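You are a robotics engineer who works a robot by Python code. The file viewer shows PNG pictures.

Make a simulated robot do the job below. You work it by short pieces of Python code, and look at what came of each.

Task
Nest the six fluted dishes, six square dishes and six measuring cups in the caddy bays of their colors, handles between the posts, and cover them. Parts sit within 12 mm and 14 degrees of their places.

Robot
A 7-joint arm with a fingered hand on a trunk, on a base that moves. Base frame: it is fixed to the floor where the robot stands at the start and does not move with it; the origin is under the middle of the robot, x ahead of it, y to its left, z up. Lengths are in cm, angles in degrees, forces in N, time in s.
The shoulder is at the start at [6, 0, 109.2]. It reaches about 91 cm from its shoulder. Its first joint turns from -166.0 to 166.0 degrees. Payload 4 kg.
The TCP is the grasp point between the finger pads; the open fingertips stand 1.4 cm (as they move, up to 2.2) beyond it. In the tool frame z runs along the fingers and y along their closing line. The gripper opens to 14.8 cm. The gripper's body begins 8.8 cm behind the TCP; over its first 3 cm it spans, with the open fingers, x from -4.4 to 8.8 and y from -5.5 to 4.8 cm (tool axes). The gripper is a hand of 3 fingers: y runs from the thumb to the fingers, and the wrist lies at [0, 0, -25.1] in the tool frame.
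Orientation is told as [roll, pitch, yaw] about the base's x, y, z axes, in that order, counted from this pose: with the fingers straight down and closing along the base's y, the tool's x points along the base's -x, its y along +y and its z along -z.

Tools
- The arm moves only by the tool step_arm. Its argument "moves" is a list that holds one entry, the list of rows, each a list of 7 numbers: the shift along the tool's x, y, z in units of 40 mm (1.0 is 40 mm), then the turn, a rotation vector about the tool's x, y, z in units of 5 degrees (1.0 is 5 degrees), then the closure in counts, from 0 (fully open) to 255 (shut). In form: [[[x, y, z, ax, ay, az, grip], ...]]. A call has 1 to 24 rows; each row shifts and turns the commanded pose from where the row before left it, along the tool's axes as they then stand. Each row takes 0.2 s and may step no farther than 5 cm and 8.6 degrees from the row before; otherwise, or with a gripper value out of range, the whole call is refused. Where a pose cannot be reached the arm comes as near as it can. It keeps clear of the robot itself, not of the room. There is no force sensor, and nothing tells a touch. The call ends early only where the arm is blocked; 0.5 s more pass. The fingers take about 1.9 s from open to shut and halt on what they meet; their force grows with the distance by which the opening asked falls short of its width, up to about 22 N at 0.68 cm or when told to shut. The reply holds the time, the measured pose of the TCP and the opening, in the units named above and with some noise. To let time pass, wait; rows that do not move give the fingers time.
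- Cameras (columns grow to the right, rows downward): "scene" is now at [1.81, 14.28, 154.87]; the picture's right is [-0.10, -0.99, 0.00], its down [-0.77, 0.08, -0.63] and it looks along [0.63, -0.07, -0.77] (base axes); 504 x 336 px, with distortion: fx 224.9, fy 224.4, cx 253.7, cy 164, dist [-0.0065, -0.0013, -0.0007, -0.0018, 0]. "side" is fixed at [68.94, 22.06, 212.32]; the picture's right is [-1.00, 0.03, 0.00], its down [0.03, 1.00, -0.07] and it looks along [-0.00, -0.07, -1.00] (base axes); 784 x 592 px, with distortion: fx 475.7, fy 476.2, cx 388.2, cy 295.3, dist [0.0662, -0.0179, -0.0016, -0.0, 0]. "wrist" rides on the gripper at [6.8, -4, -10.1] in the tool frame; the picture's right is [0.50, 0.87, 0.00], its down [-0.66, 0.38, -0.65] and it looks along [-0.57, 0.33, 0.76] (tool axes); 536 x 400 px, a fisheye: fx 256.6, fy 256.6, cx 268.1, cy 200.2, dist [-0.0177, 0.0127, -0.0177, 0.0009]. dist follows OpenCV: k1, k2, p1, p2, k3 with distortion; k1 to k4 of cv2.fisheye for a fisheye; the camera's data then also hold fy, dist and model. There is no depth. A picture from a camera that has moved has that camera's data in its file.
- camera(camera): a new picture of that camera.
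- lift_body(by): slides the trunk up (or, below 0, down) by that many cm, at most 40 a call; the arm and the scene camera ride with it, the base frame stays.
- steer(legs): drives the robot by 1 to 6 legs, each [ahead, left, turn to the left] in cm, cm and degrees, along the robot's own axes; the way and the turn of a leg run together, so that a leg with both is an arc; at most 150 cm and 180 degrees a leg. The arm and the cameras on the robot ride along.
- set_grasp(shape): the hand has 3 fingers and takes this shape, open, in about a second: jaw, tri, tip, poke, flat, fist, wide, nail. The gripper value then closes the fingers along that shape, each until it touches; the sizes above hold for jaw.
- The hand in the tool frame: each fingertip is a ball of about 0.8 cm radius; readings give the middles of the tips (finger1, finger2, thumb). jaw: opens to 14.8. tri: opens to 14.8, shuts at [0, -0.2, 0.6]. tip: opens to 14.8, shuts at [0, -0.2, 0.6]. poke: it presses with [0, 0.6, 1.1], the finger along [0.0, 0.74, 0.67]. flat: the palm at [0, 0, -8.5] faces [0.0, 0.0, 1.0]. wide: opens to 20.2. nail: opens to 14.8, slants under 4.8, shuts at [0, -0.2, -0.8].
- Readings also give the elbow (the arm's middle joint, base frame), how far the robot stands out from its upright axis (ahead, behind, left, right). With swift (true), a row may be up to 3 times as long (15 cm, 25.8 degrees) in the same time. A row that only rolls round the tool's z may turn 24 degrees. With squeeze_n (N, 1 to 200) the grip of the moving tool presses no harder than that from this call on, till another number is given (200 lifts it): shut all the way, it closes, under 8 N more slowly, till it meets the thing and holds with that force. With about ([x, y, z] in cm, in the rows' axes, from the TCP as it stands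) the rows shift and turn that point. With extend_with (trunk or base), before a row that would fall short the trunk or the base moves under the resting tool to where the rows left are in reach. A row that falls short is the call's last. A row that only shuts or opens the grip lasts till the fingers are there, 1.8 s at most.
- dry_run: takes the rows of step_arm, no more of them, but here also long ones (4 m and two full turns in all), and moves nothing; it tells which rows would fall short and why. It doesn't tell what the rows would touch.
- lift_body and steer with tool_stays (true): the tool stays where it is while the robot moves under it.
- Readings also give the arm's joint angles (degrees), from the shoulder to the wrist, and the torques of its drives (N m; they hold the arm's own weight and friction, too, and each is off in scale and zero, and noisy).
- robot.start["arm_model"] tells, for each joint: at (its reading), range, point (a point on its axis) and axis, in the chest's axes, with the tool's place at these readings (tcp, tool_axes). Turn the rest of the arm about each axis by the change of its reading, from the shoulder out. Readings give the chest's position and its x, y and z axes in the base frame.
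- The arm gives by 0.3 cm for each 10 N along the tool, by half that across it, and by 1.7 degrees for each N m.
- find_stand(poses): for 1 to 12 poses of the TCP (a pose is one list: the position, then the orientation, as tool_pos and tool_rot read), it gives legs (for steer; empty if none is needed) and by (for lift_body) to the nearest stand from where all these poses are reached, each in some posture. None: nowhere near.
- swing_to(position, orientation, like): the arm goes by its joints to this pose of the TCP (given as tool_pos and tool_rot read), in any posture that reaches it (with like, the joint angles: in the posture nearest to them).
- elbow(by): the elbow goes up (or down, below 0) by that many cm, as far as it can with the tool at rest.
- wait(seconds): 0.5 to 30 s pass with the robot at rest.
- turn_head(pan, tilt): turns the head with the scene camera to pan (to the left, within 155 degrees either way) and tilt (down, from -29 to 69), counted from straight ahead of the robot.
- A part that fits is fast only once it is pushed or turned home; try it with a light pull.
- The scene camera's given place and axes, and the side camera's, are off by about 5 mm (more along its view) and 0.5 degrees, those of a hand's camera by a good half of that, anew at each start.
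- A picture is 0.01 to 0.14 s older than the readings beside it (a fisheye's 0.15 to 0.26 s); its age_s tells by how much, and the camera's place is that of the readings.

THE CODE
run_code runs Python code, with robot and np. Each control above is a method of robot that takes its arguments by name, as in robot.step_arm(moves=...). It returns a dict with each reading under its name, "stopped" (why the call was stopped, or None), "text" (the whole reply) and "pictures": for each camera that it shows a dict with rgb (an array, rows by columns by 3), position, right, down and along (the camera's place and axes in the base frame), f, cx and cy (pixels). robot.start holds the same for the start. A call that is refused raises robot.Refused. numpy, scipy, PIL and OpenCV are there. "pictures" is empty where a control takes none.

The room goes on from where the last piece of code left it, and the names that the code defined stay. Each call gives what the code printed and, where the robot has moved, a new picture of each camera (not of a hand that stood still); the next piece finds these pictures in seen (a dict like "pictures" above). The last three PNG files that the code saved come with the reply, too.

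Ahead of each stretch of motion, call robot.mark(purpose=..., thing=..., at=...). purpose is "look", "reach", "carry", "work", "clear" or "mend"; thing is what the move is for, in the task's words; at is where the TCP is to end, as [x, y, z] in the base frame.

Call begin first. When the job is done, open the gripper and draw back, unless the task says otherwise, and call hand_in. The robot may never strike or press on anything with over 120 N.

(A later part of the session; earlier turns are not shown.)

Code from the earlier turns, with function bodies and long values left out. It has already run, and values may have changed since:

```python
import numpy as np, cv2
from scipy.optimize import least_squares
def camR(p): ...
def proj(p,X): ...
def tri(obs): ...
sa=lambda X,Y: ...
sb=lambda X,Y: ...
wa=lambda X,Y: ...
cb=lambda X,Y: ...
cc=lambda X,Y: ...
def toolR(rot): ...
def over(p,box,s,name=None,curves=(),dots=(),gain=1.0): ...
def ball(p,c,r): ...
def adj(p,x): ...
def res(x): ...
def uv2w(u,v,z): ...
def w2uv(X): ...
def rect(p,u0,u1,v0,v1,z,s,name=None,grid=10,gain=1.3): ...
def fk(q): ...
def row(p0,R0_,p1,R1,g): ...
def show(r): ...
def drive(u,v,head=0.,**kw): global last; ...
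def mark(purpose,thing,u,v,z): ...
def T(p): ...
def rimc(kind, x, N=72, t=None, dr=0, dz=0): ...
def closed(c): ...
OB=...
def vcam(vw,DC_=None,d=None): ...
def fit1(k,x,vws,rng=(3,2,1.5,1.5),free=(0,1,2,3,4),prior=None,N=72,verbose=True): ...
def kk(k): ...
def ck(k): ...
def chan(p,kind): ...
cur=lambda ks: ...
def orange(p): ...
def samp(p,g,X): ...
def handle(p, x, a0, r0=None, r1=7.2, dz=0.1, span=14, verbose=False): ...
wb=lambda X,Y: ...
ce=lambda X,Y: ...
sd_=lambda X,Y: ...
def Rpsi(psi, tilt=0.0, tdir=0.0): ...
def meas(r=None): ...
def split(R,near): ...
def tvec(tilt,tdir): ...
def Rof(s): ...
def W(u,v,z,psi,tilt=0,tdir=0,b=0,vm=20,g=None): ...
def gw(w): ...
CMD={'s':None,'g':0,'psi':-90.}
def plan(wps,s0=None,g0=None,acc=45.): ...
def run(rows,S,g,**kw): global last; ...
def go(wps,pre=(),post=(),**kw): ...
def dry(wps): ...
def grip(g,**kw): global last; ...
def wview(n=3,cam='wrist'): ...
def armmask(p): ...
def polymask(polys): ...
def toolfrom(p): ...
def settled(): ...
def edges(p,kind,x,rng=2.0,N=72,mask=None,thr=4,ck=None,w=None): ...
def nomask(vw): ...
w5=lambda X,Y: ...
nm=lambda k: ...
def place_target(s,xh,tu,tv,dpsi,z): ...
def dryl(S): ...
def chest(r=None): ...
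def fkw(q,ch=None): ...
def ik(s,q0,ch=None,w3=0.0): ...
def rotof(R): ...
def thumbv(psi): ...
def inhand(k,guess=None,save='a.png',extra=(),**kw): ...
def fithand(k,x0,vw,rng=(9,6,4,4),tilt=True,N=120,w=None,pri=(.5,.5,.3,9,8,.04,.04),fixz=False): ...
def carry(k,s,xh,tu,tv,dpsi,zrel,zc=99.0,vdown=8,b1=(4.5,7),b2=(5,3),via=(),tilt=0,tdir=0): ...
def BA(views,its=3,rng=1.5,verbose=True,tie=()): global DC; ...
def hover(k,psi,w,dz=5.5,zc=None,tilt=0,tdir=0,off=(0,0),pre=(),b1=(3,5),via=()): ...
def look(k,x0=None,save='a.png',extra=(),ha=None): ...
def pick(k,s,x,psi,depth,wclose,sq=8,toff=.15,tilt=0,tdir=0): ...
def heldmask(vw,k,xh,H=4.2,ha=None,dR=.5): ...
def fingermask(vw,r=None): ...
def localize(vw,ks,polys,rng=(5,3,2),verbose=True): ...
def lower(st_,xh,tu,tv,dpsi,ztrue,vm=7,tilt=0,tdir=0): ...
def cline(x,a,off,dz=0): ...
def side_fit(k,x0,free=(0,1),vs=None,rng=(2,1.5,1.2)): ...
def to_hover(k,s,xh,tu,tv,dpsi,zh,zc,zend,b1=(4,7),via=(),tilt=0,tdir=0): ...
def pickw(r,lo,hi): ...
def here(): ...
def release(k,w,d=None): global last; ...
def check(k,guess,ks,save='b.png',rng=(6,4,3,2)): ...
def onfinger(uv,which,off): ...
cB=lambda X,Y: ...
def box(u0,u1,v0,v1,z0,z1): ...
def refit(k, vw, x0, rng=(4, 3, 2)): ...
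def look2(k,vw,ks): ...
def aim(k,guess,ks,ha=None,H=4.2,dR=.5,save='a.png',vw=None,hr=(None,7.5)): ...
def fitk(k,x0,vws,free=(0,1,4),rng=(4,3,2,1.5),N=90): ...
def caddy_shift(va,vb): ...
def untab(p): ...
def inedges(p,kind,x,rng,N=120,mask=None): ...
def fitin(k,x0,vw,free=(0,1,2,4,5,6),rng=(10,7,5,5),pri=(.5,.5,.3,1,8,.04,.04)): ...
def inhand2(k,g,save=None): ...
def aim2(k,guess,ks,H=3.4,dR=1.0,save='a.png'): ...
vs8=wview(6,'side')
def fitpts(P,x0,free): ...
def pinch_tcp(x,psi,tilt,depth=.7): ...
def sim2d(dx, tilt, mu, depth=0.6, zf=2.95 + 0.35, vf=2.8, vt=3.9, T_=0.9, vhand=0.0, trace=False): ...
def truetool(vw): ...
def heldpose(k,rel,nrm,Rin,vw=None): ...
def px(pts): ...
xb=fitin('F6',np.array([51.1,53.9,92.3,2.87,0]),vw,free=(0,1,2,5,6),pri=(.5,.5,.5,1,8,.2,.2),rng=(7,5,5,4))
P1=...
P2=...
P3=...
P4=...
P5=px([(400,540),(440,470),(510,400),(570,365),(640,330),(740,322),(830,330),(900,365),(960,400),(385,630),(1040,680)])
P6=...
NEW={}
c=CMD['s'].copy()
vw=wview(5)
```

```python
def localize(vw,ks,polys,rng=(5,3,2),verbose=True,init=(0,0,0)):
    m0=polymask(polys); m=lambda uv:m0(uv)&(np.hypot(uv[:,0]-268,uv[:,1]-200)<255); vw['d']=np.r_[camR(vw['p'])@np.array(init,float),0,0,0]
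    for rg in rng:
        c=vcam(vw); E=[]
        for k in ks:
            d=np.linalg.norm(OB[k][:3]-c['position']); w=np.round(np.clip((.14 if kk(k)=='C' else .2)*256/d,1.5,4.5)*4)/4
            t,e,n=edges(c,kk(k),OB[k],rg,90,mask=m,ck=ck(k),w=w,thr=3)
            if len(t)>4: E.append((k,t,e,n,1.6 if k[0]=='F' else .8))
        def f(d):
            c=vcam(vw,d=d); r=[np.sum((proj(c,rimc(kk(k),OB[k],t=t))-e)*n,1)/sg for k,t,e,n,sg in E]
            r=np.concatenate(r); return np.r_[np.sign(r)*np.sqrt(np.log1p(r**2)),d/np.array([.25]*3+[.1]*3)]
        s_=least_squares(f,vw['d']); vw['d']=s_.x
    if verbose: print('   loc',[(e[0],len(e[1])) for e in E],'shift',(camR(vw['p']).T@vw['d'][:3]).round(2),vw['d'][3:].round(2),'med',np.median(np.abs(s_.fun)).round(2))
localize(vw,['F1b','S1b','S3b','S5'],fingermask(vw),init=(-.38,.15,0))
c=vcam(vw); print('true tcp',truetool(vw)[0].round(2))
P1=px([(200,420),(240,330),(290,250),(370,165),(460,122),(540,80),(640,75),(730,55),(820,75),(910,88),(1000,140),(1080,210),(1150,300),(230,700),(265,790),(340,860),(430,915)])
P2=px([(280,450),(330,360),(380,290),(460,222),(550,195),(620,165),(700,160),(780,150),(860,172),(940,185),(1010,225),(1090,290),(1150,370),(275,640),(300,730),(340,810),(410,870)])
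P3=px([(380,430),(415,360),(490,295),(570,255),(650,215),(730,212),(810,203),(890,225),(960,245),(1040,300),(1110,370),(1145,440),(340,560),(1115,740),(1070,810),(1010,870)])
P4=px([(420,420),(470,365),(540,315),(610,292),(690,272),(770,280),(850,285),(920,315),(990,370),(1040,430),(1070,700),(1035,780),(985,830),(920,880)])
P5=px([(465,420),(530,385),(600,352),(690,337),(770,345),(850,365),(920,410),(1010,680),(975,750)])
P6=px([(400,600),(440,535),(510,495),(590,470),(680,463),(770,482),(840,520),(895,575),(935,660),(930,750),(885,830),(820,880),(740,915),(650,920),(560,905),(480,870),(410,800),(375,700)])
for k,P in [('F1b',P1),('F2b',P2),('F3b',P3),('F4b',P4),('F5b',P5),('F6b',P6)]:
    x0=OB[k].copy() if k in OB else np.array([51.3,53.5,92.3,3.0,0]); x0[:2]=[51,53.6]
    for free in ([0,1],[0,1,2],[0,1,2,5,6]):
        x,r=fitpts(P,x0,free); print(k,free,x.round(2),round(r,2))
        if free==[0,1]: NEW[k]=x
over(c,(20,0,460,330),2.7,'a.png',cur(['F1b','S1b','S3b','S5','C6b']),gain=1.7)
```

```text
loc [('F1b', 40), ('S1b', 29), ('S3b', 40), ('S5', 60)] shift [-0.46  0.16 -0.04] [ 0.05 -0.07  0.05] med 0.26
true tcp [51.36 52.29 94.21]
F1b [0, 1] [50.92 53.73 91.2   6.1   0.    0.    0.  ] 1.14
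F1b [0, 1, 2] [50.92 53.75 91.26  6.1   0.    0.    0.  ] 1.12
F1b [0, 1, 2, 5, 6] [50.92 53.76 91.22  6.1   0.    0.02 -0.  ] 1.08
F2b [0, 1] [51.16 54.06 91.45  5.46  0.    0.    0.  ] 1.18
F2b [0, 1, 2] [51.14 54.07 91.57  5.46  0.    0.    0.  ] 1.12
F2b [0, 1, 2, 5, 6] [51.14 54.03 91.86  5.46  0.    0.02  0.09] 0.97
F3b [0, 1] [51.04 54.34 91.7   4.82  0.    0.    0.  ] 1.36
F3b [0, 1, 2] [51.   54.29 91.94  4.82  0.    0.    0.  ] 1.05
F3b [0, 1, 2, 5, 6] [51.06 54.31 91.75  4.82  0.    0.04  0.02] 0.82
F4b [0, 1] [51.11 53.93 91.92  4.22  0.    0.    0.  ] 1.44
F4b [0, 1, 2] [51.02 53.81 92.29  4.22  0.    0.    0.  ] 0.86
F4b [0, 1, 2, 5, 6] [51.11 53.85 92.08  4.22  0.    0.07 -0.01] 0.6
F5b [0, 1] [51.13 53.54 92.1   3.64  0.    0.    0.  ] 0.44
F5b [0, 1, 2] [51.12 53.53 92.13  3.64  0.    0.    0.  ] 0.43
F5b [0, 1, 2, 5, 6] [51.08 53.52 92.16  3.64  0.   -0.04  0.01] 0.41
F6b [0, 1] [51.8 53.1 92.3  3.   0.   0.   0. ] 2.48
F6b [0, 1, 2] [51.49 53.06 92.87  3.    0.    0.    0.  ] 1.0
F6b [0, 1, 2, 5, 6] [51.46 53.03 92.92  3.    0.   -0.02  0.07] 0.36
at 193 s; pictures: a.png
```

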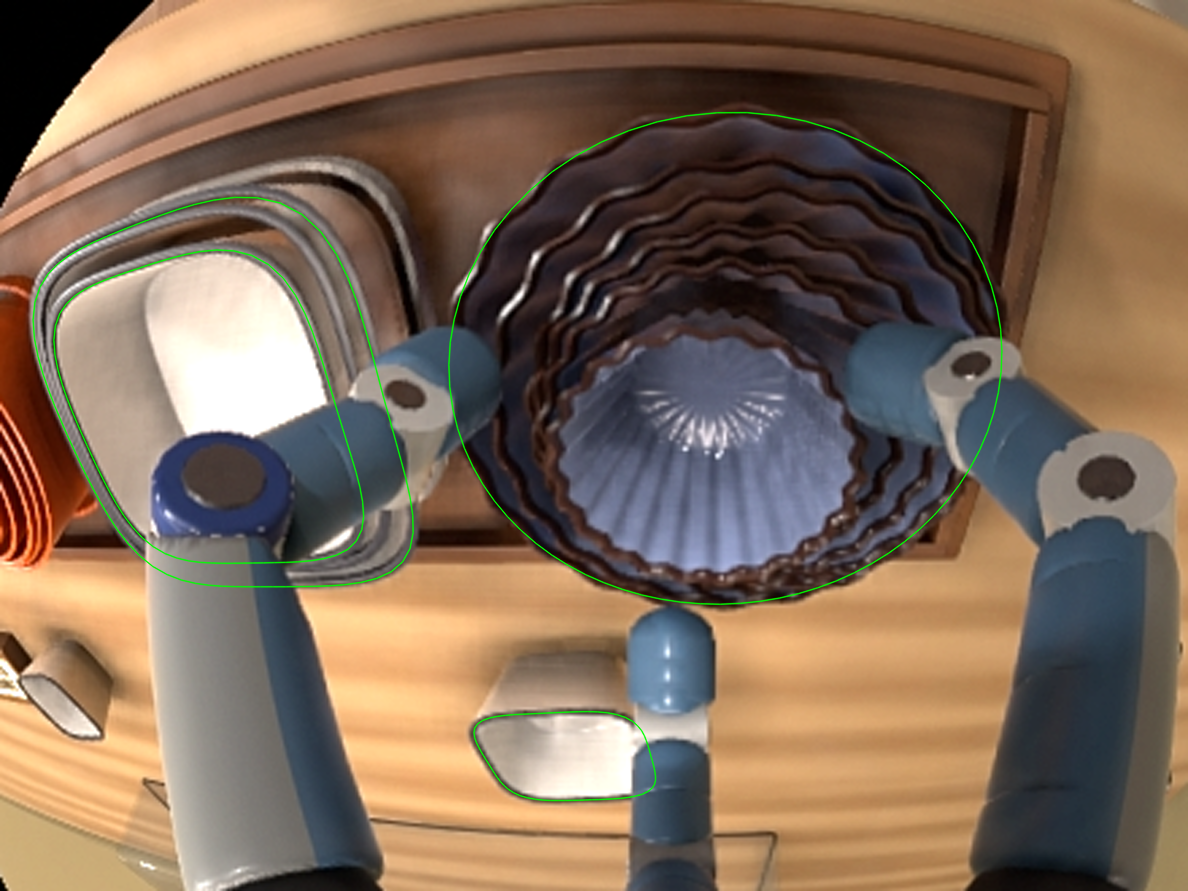

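```python
for k in ['F2b','F3b','F4b','F5b']: OB[k][:2]=NEW[k][:2]
c=CMD['s'].copy(); mark('clear',nm('F6'),c[0],c[1],96.3)
go([W(c[0],c[1],96.3,c[3],vm=8)])
vw=wview(5)
localize(vw,['F1b','S1b','S3b','S5'],fingermask(vw),init=(-.38,.15,0))
xb=fitin('F6',np.array([51.35,53.25,92.3,2.87,0]),vw,free=(0,1,2,5,6),pri=(.5,.5,.5,1,8,.2,.2),rng=(5,4,4))
over(vcam(vw),(150,10,390,230),5,'a.png',[(closed(rimc('F',xb)),(255,255,0))],gain=2.0)
```

```text
t=194.3 stop: None tcp uvz [51.54 51.88] 96.21 psi -120.1 tilt 0.1 w 7.2 tips [[3.74, 2.38, 0.62], [-3.77, 2.3, 0.62], [-0.05, -4.4, 0.57]]
   q [-36.9, 14.7, -35.0, 136.8, 16.2, 31.9, -71.0] elb [31.5 54.7] 146.92 base [15.32 49.49] -0.1 chest z 114.94 tq [0.13, -7.3, -0.59, -4.38, 0.04, 0.03, 0.01]
   rows 3 err [-0.16 -0.1  -0.09 -0.11  0.04 -0.14]
   loc [('F1b', 47), ('S1b', 30), ('S3b', 32), ('S5', 58)] shift [-0.43  0.15  0.17] [ 0.06 -0.1   0.02] med 0.29
F6 inner fit [51.33 53.36 92.47  2.87  0.    0.   -0.  ] n 119 med 0.51
at 194 s; pictures: scene, wrist, side, a.png
```

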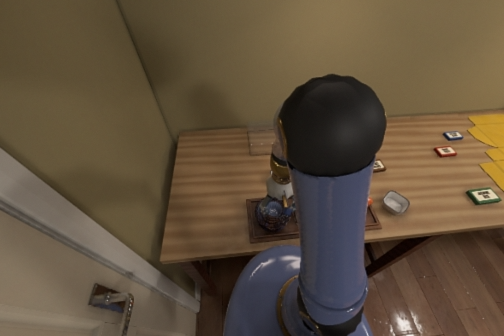

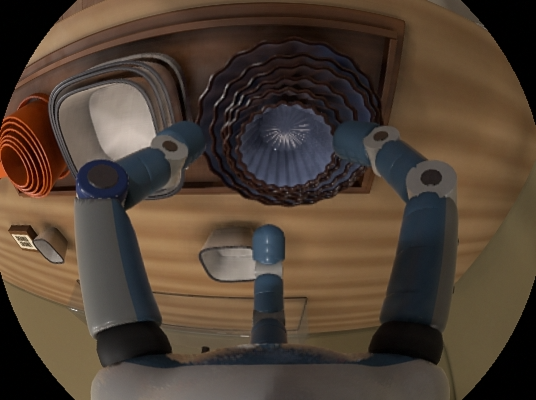

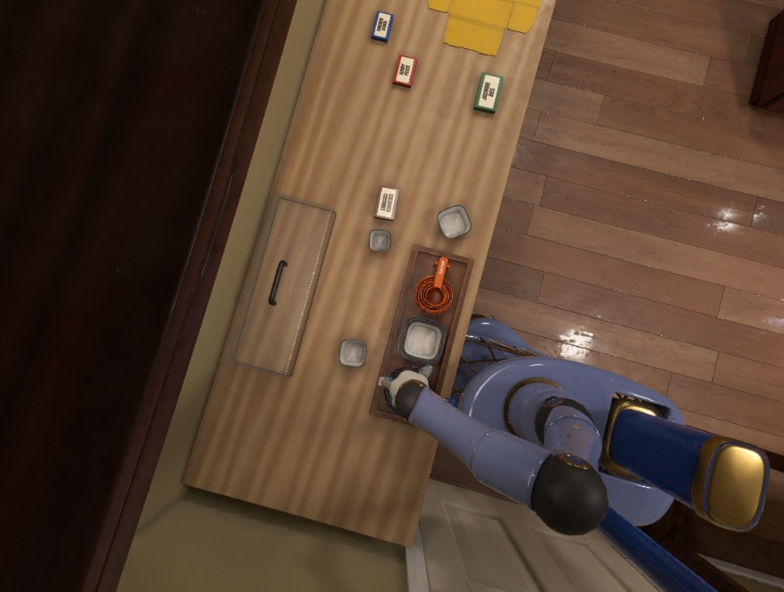

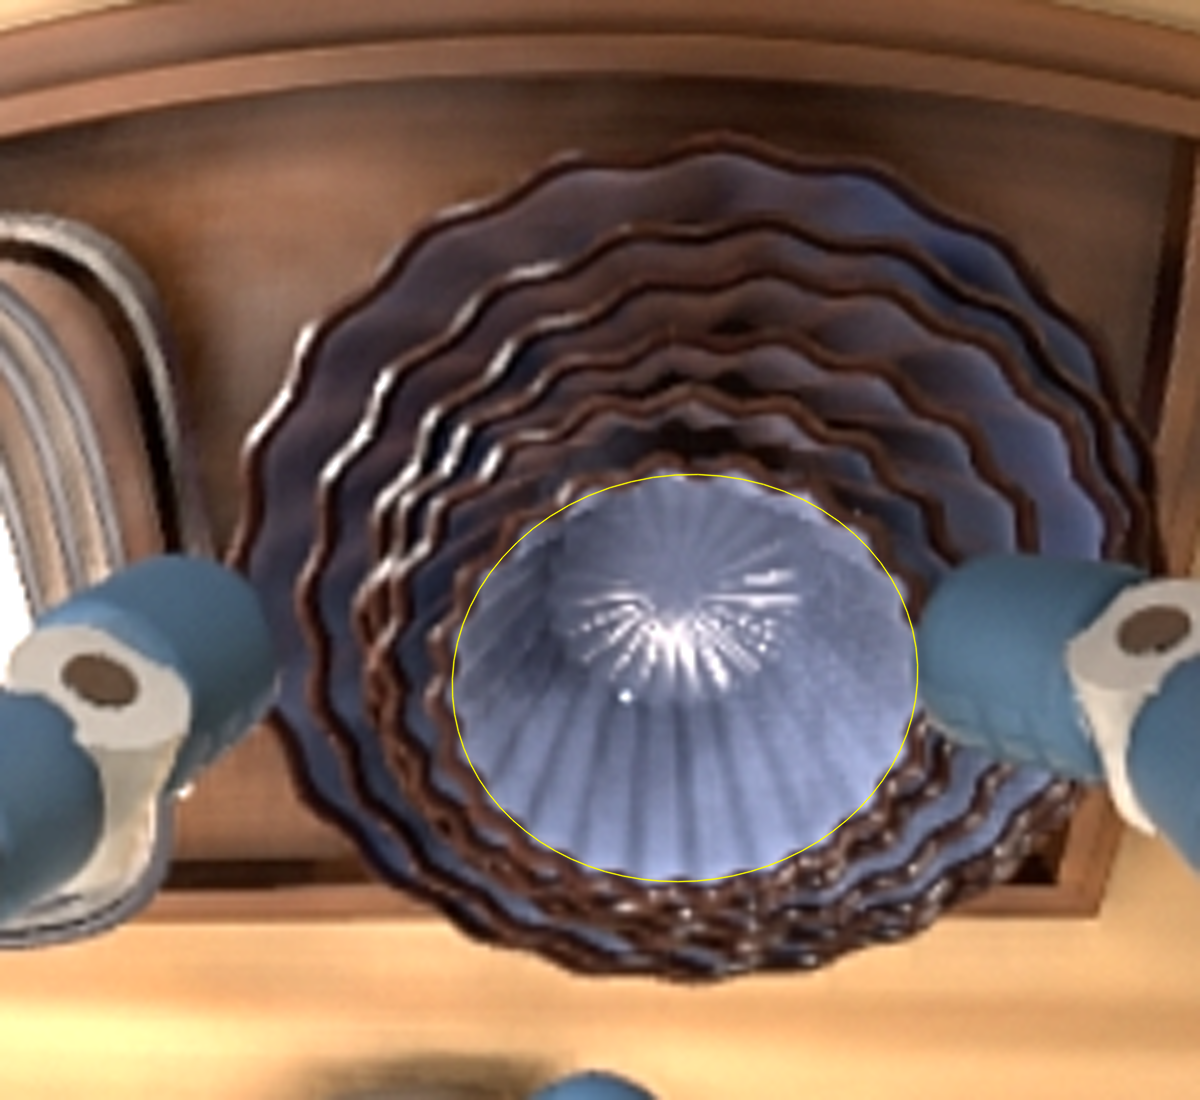

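```python
OB['F6b']=np.array([51.33,53.36,92.4,3.0,0])
x=OB['S4']; mark('reach',nm('S4'),x[0],x[1],x[2])
wps=[W(x[0],x[1]+1.5,96.5,-143.1,b=(4,1),g=gw(10.3),vm=22),W(x[0]+.3,x[1]+.2,95.3,-143.1,vm=12)]
go(wps)
vw=wview(4)
localize(vw,['S4','C6b','C1b','S6'],fingermask(vw),init=(-.2,.1,0))
s=settled(); s[:3]=truetool(vw)[0]
x=fitin('S4',np.r_[OB['S4'][:3],3.65,36.9],vw,free=(0,1,3,4)); print('true',s.round(2))
over(vcam(vw),(20,0,516,330),2.4,'a.png',cur(['C6b','C1b','S6'])+[(closed(rimc('S',x)),(255,255,0))],gain=1.3)
vs11=wview(8,'side'); c9=vcam(vs11)
over(c9,(375,355,445,425),12,'b.png',cur(['F1b','F6b']),dots=[np.array([50.95,53.6,92.3])],gain=2.2)
cc,mp=caddy_shift(vs8,vs11); print(cc,mp(51,53.6),mp(51,28.5))
```

```text
t=197.4 stop: None tcp uvz [50.89  9.04] 95.21 psi -143.1 tilt 0.3 w 9.98 tips [[5.08, 2.92, 0.58], [-5.13, 3.02, 0.65], [0.01, -5.95, 0.54]]
   q [26.8, 44.7, -38.7, 93.6, 32.9, 53.9, -114.5] elb [43.1 35.9] 136.78 base [15.32 49.49] -0.1 chest z 114.95 tq [-0.57, -15.46, -3.19, -4.79, -0.03, -0.11, 0.03]
   rows 13 err [-0.08 -0.1  -0.09  0.    0.24  0.18]
   loc [('S4', 88), ('C1b', 25), ('S6', 16)] shift [-0.17  0.14 -0.06] [0.   0.04 0.05] med 0.49
S4 inner fit [50.6   8.93 90.13  3.64 36.76  0.    0.  ] n 120 med 0.03
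true [  50.84    9.31   95.15 -143.13    0.1     0.27]
0.8728631758842029 [50.98963083 53.60350293] [50.9905058  28.50350293]
at 197 s; pictures: scene, wrist, side, a.png, b.png
```

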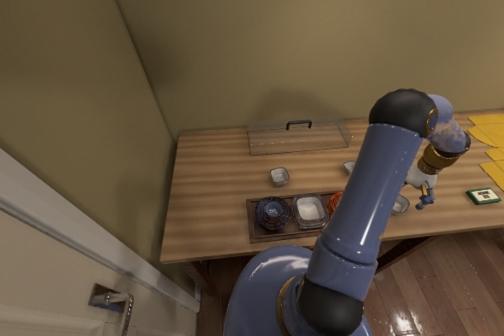

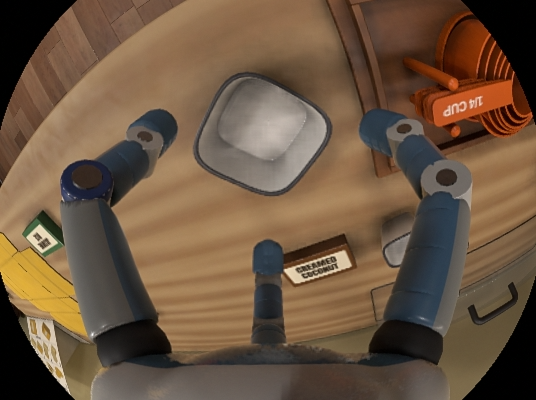

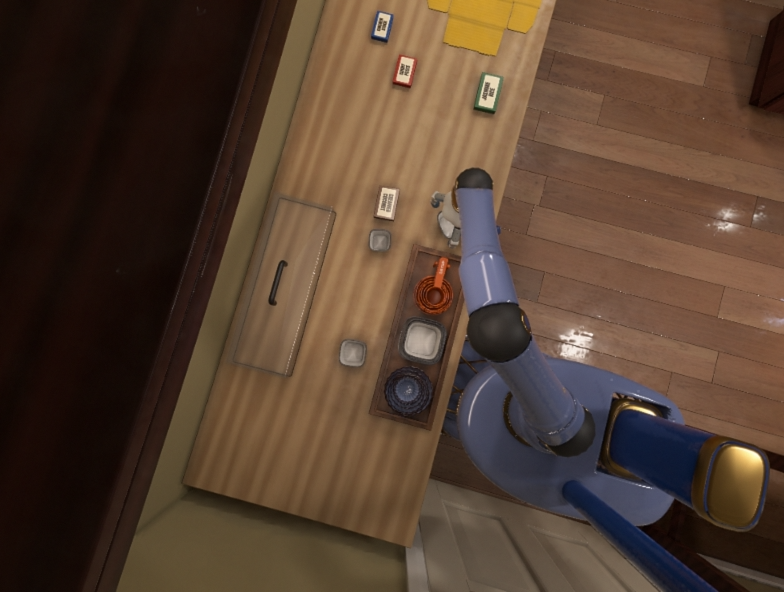

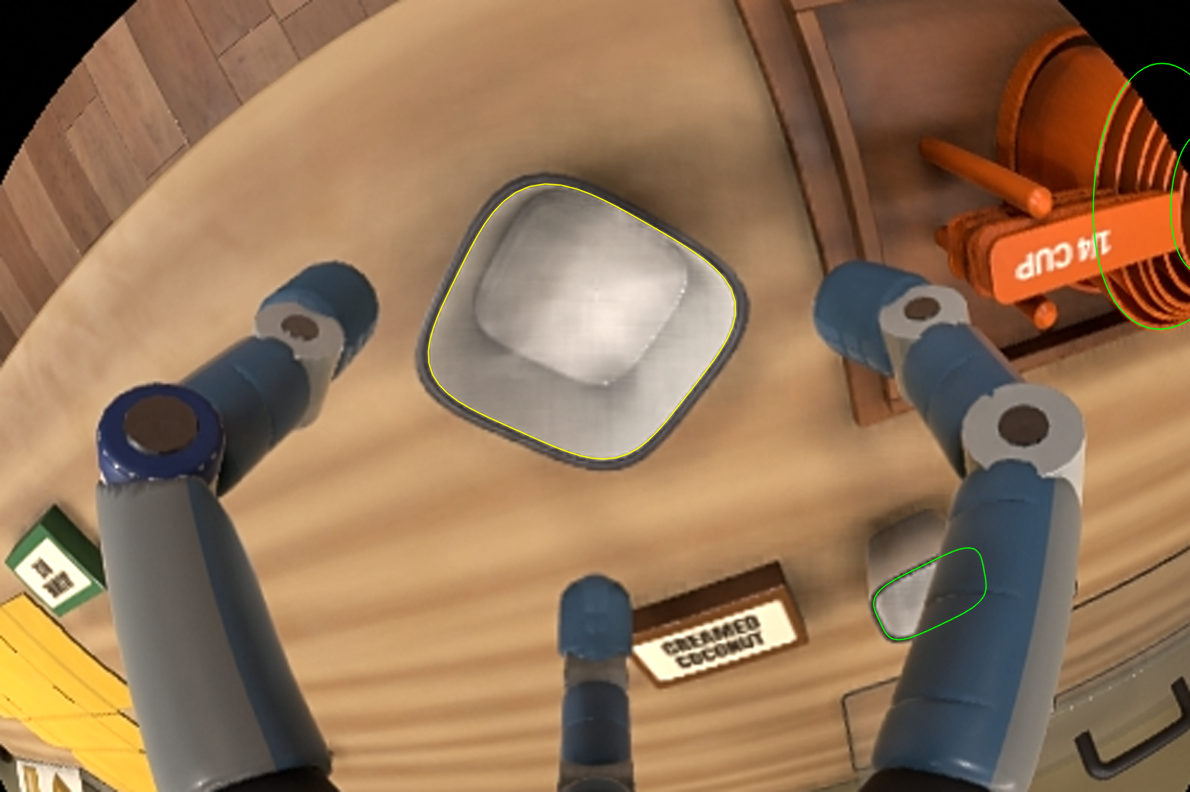

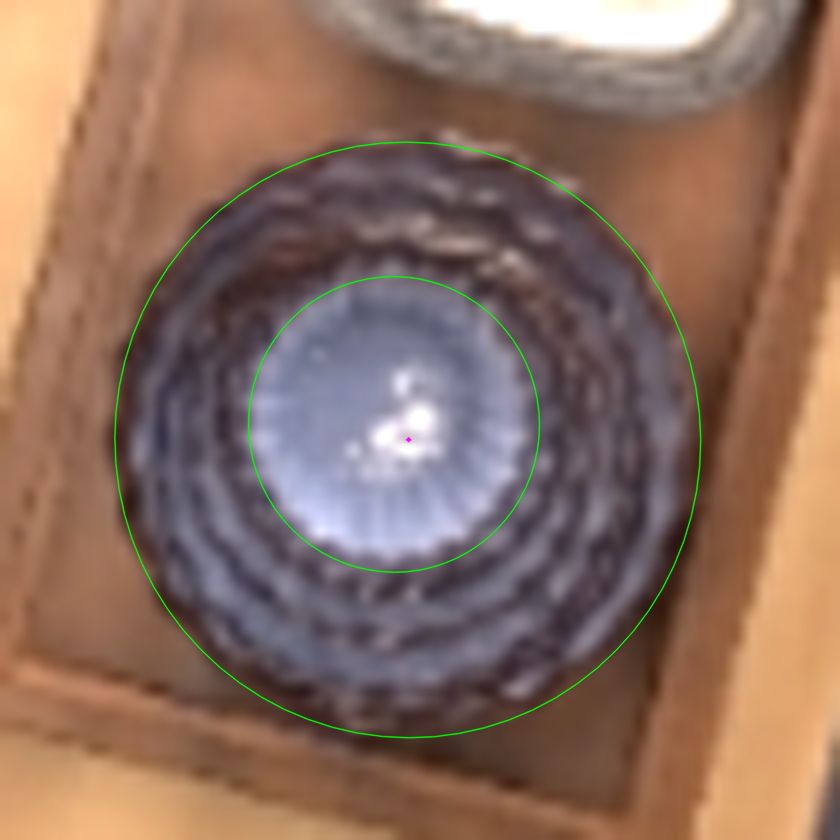

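```python
xs=x.copy(); xs[3]=3.82
mark('reach',nm('S4'),x[0],x[1],90.1)
r=pick('S4',s,xs,-143.2,.6,6.0,toff=.4)
vw=wview(4)
t_,Rh=truetool(vw)
xh=fitin('S4',np.r_[t_[:2]+.4*thumbv(-143.2),t_[2]+.15,3.64,36.8],vw,pri=(.5,.5,.5,1,8,.1,.1)); s=settled()
print('tcp',t_.round(2),'rel',(Rh.T@(xh[:3]-t_)).round(2))
over(vcam(vw),(68,0,468,330),2.5,'a.png',[(closed(rimc('S',xh)),(255,255,0))],gain=1.3)
```

```text
t=199.5 stop: None tcp uvz [50.97  8.93] 90.26 psi -143.1 tilt 0.2 w 7.6 tips [[4.02, 2.34, 0.52], [-4.04, 2.3, 0.57], [-0.09, -4.53, 0.56]]
   q [29.4, 49.5, -34.9, 93.9, 35.6, 48.3, -116.3] elb [44.  33.9] 134.45 base [15.32 49.49] -0.1 chest z 114.95 tq [-0.01, -15.76, -3.21, -4.83, 0.0, -0.01, 0.0]
   rows 5 err [-0.09 -0.07  0.08  0.1   0.16  0.12]
S4 inner fit [50.88  8.71 90.37  3.64 36.27 -0.    0.01] n 120 med 0.24
tcp [51.07  8.84 90.3 ] rel [ 0.01 -0.23 -0.06]
at 200 s; pictures: scene, wrist, side, a.png
```

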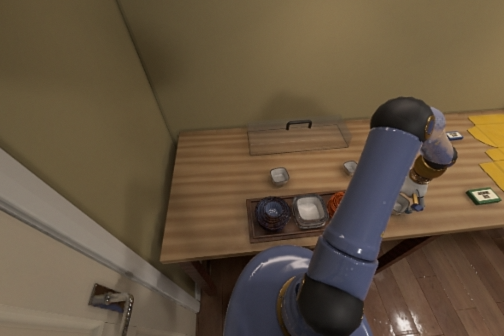

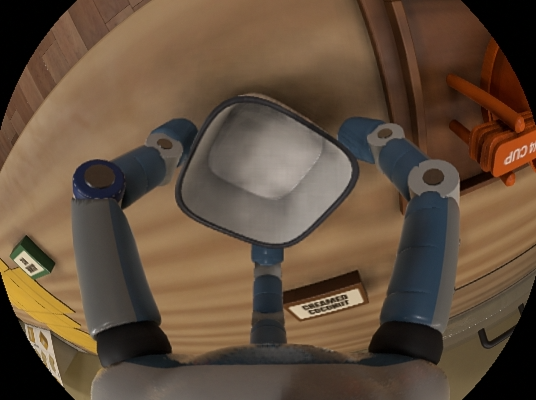

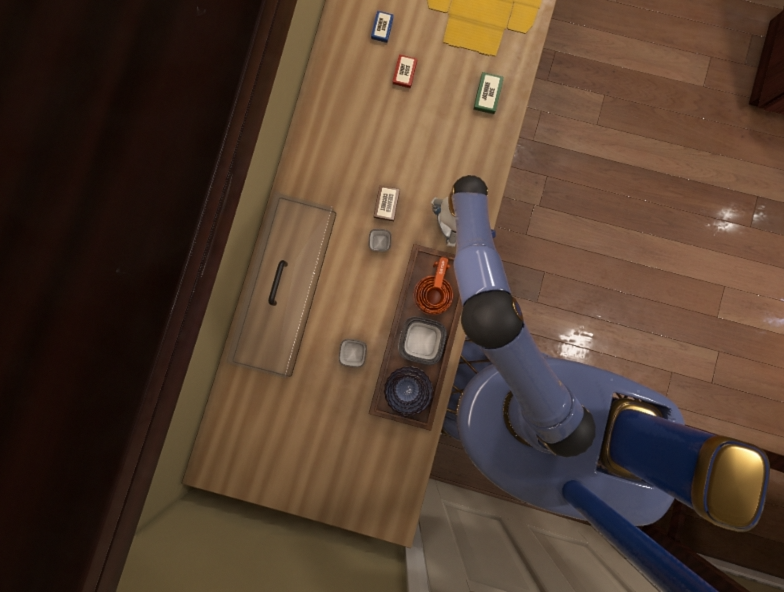

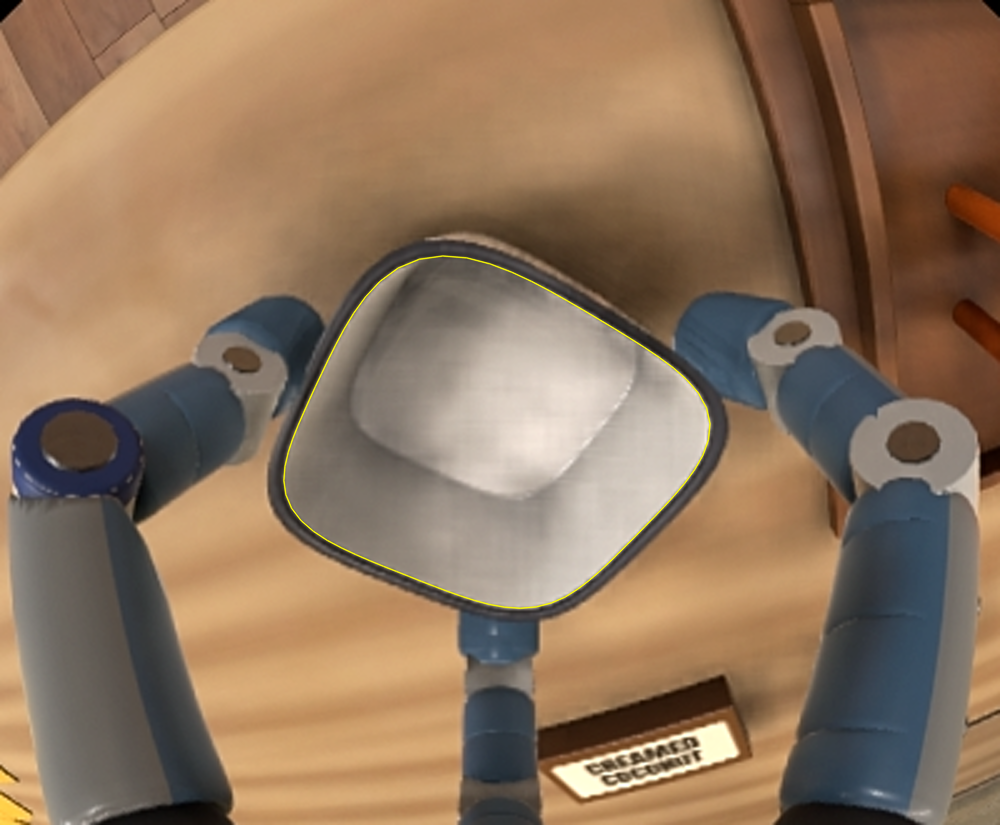

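```python
s[:3]=t_; rel4=Rh.T@(xh[:3]-t_); yaw4=xh[4]-s[3]
wps=carry('S4',s,xh,51.15,40.5,1.2-xh[4],94.05,zc=97.9,b1=(4.5,4),b2=(4,2.2))
S=dry(wps)
go(wps)
def aimS(k,rel,yawrel,Rin,refs,init=(-.35,.12,0),H=3.2):
    vw=wview(4); s=settled(); t,R=truetool(vw)
    xh=fitin(k,np.r_[t+R@rel,Rin,s[3]+yawrel],vw,pri=(.5,.5,.5,1,8,.1,.1)); xo=xh.copy(); xo[3]+=.3
    localize(vw,refs,fingermask(vw)+heldmask(vw,k,xo,H,None,1.0),init=init); t,R=truetool(vw)
    xh=fitin(k,np.r_[t+R@rel,Rin,s[3]+yawrel],vw,pri=(.5,.5,.5,1,8,.1,.1)); print('   true tcp',t.round(2),'rel',(R.T@(xh[:3]-t)).round(2))
    over(vcam(vw),(60,0,476,320),2.8,'a.png',cur(refs)+[(closed(rimc('S',xh)),(255,255,0))],gain=1.3)
    return vw,t,xh
vw,t_,xh=aimS('S4',rel4,yaw4,3.64,['S1b','S3b','F1b','F6b','C6b','C1b','S5'])
```

```text
13 every row is in reach
t=202.6 stop: None tcp uvz [51.41 40.37] 93.99 psi -178.2 tilt 0.2 w 7.6 tips [[4.04, 2.23, 0.6], [-3.91, 2.17, 0.57], [0.12, -4.57, 0.48]]
   q [-28.2, 24.5, -49.9, 135.7, 35.4, 32.9, -51.6] elb [36.6 54.5] 144.74 base [15.32 49.49] -0.1 chest z 114.87 tq [0.26, -8.71, -1.6, -3.57, 0.1, -0.09, -0.02]
   rows 13 err [ 0.03 -0.13 -0.06 -0.11 -0.2  -0.01]
S4 inner fit [51.29 40.48 94.17  3.64  1.51 -0.   -0.01] n 108 med 0.17
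   loc [('S1b', 19), ('S3b', 11), ('F1b', 20), ('F6b', 17), ('C6b', 75), ('C1b', 22), ('S5', 53)] shift [-0.47  0.16  0.06] [-0.14 -0.2  -0.15] med 0.32
S4 inner fit [50.85 40.69 94.21  3.64  1.54 -0.   -0.  ] n 108 med 0.17
   true tcp [51.02 40.66 94.08] rel [ 0.03 -0.18 -0.13]
at 203 s; pictures: scene, wrist, side, a.png
```

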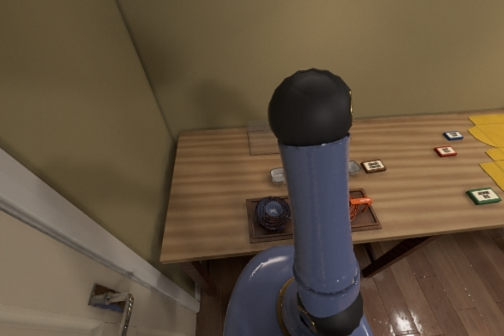

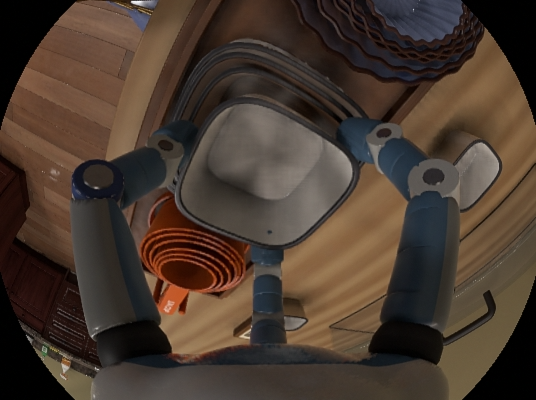

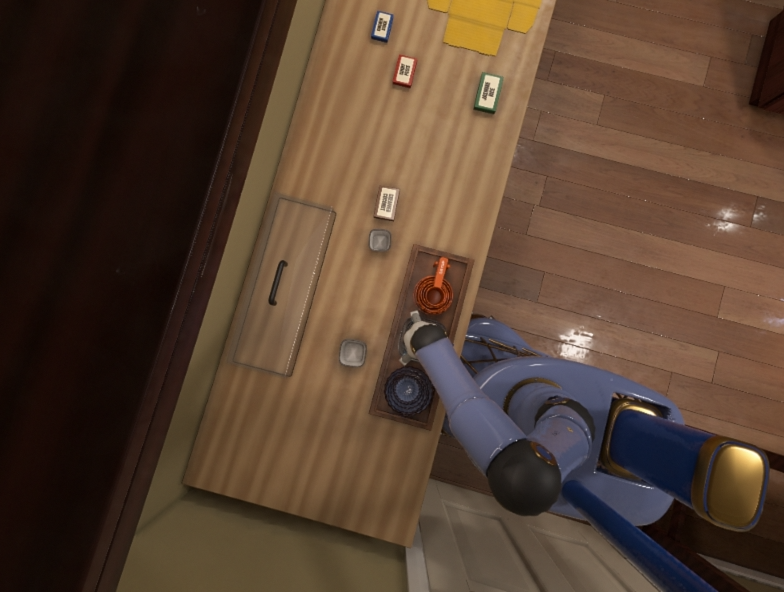

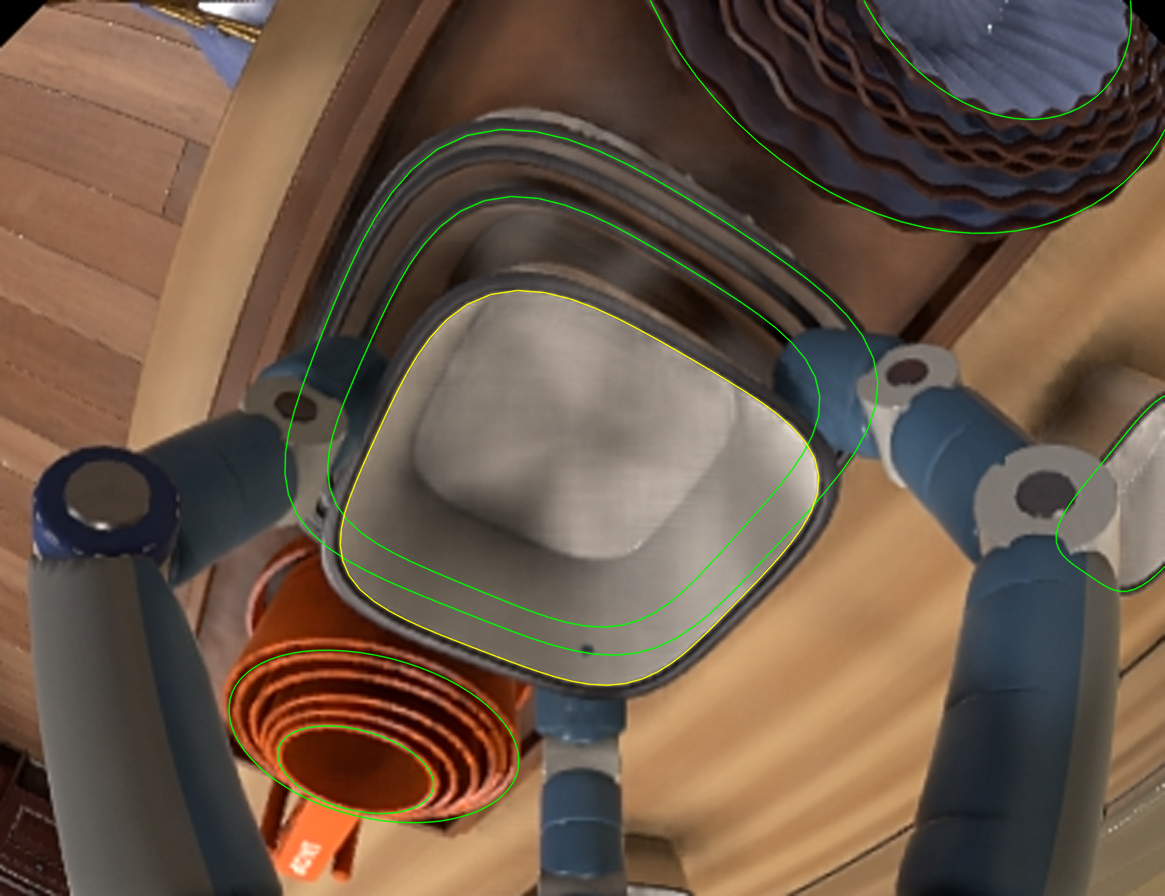

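```python
release('S4',9.4,d=[0,-.08,-.15])
def checkS(k,z,Rin,refs,init=(-.4,.15,0)):
    vw=wview(4); localize(vw,refs,fingermask(vw),init=init)
    xb=fitin(k,np.array([50.85,40.6,z,Rin,1.]),vw,pri=(.5,.5,.5,1,8,.2,.2),rng=(12,8,5,4))
    over(vcam(vw),(110,0,420,290),3.6,'a.png',[(closed(rimc('S',xb)),(255,255,0))],gain=1.3); return vw,xb
vw,xb=checkS('S4',91.85,3.64,['S1b','S3b','F1b','F6b','C6b','C1b','S5'])
```

```text
t=204.0 stop: None tcp uvz [51.24 40.29] 93.95 psi -178.2 tilt 0.2 w 9.3 tips [[4.86, 2.78, 0.62], [-4.64, 2.76, 0.58], [-0.07, -5.43, 0.69]]
   q [-27.7, 24.7, -49.5, 135.8, 35.8, 32.6, -52.1] elb [37.  54.5] 144.89 base [15.32 49.49] -0.1 chest z 114.87 tq [0.01, -8.53, -1.97, -3.76, 0.01, -0.04, 0.01]
   rows 2 err [-0.14 -0.13  0.05 -0.11 -0.2  -0.11]
   loc [('S1b', 43), ('S3b', 52), ('F1b', 23), ('F6b', 10), ('C6b', 39), ('C1b', 59), ('S5', 54)] shift [-0.25  0.06  0.05] [-0.06 -0.16  0.51] med 0.64
S4 inner fit [51.05 40.53 92.08  3.64  1.4   0.    0.  ] n 120 med 0.04
at 204 s; pictures: scene, wrist, side, a.png
```

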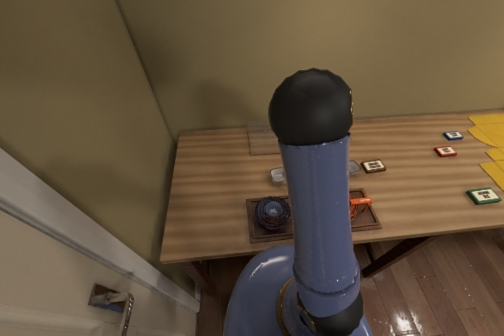

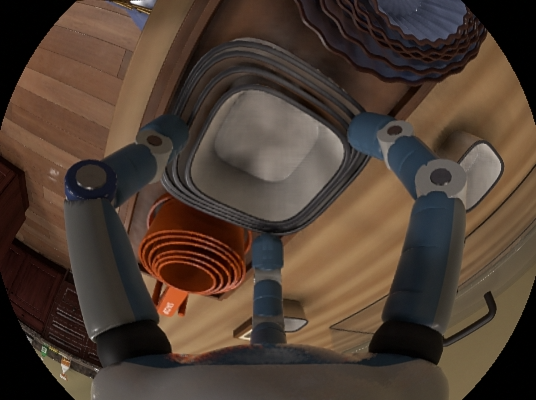

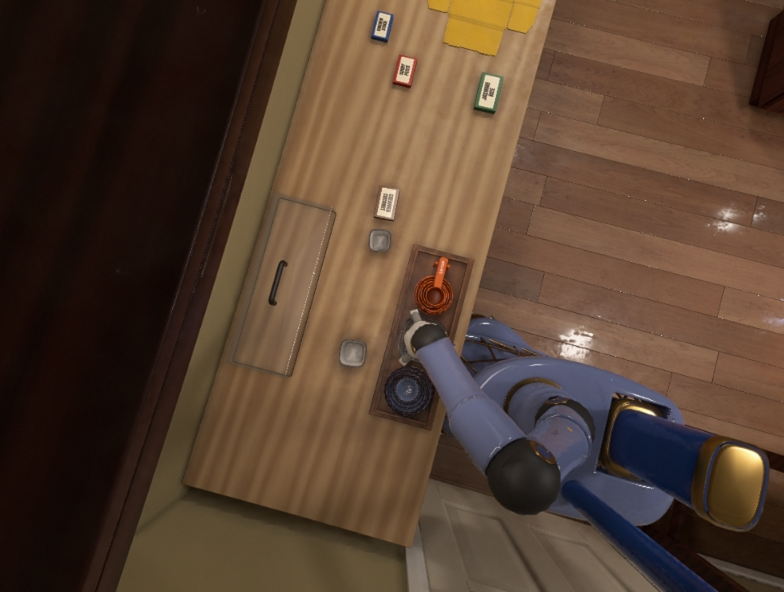

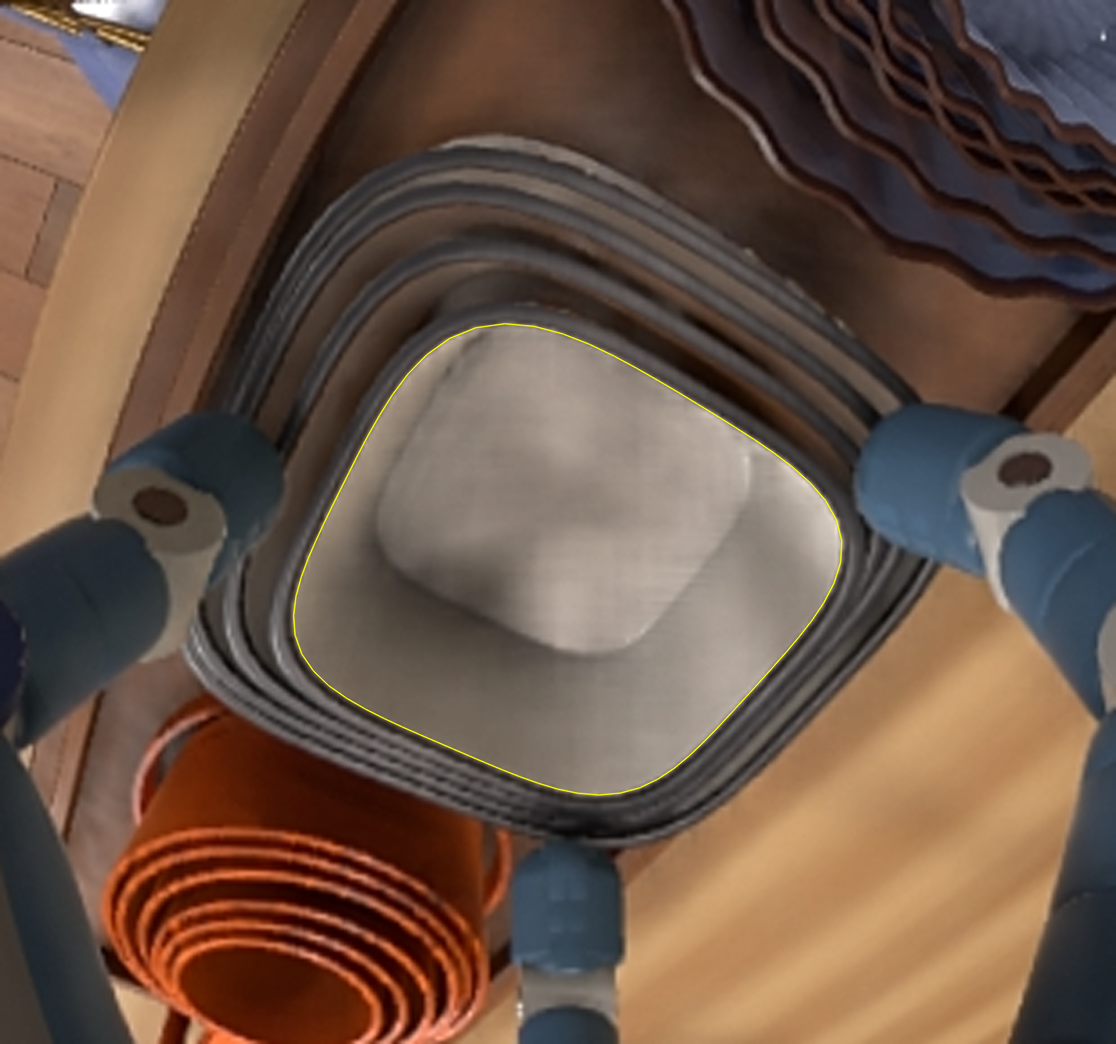

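```python
OB['S4b']=np.array([50.95,40.58,91.92,3.81,1.3])
x=OB['S5']; mark('reach',nm('S5'),x[0],x[1],x[2]); c=here()
wps=[W(c[0],c[1],95.6,c[3],b=(1.0,3),vm=14),W(x[0]+.5,x[1]-.05,95.3,-173.2,vm=22)]
go(wps)
vw=wview(4)
localize(vw,['S5','F1b','S1b','S4b','S6'],fingermask(vw),init=(-.3,.1,0))
s=settled(); s[:3]=truetool(vw)[0]
x=fitin('S5',np.r_[OB['S5'][:3],3.14,6.8],vw,free=(0,1,3,4)); print('true',s.round(2))
over(vcam(vw),(20,0,516,330),2.4,'a.png',cur(['F1b','S1b','S4b','S6'])+[(closed(rimc('S',x)),(255,255,0))],gain=1.3)
vs12=wview(8,'side'); c9=vcam(vs12)
over(c9,(390,305,460,375),12,'b.png',cur(['S1b','S4b']),dots=[np.array([50.98,40.58,91.9])],gain=1.2)
```

```text
t=205.8 stop: None tcp uvz [67.58 48.2 ] 95.15 psi -173.5 tilt 0.1 w 9.31 tips [[4.83, 2.74, 0.56], [-4.88, 2.73, 0.58], [-0.07, -5.49, 0.63]]
   q [-31.3, 41.3, -44.3, 103.6, 36.6, 50.6, -36.8] elb [43.1 60. ] 138.48 base [15.32 49.49] -0.1 chest z 115.07 tq [0.27, -13.99, -3.1, -4.5, 0.11, -0.08, -0.01]
   rows 7 err [ 0.01 -0.12 -0.15 -0.3  -0.1  -0.01]
   loc [('S5', 76), ('F1b', 9), ('S1b', 15), ('S4b', 47), ('S6', 25)] shift [-0.29  0.13  0.24] [-0.16 -0.15  0.01] med 0.51
S5 inner fit [67.03 48.31 90.03  3.14  7.62  0.    0.  ] n 120 med 0.23
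true [  67.24   48.38   95.4  -173.41    0.06    0.01]
at 206 s; pictures: scene, wrist, side, a.png, b.png
```

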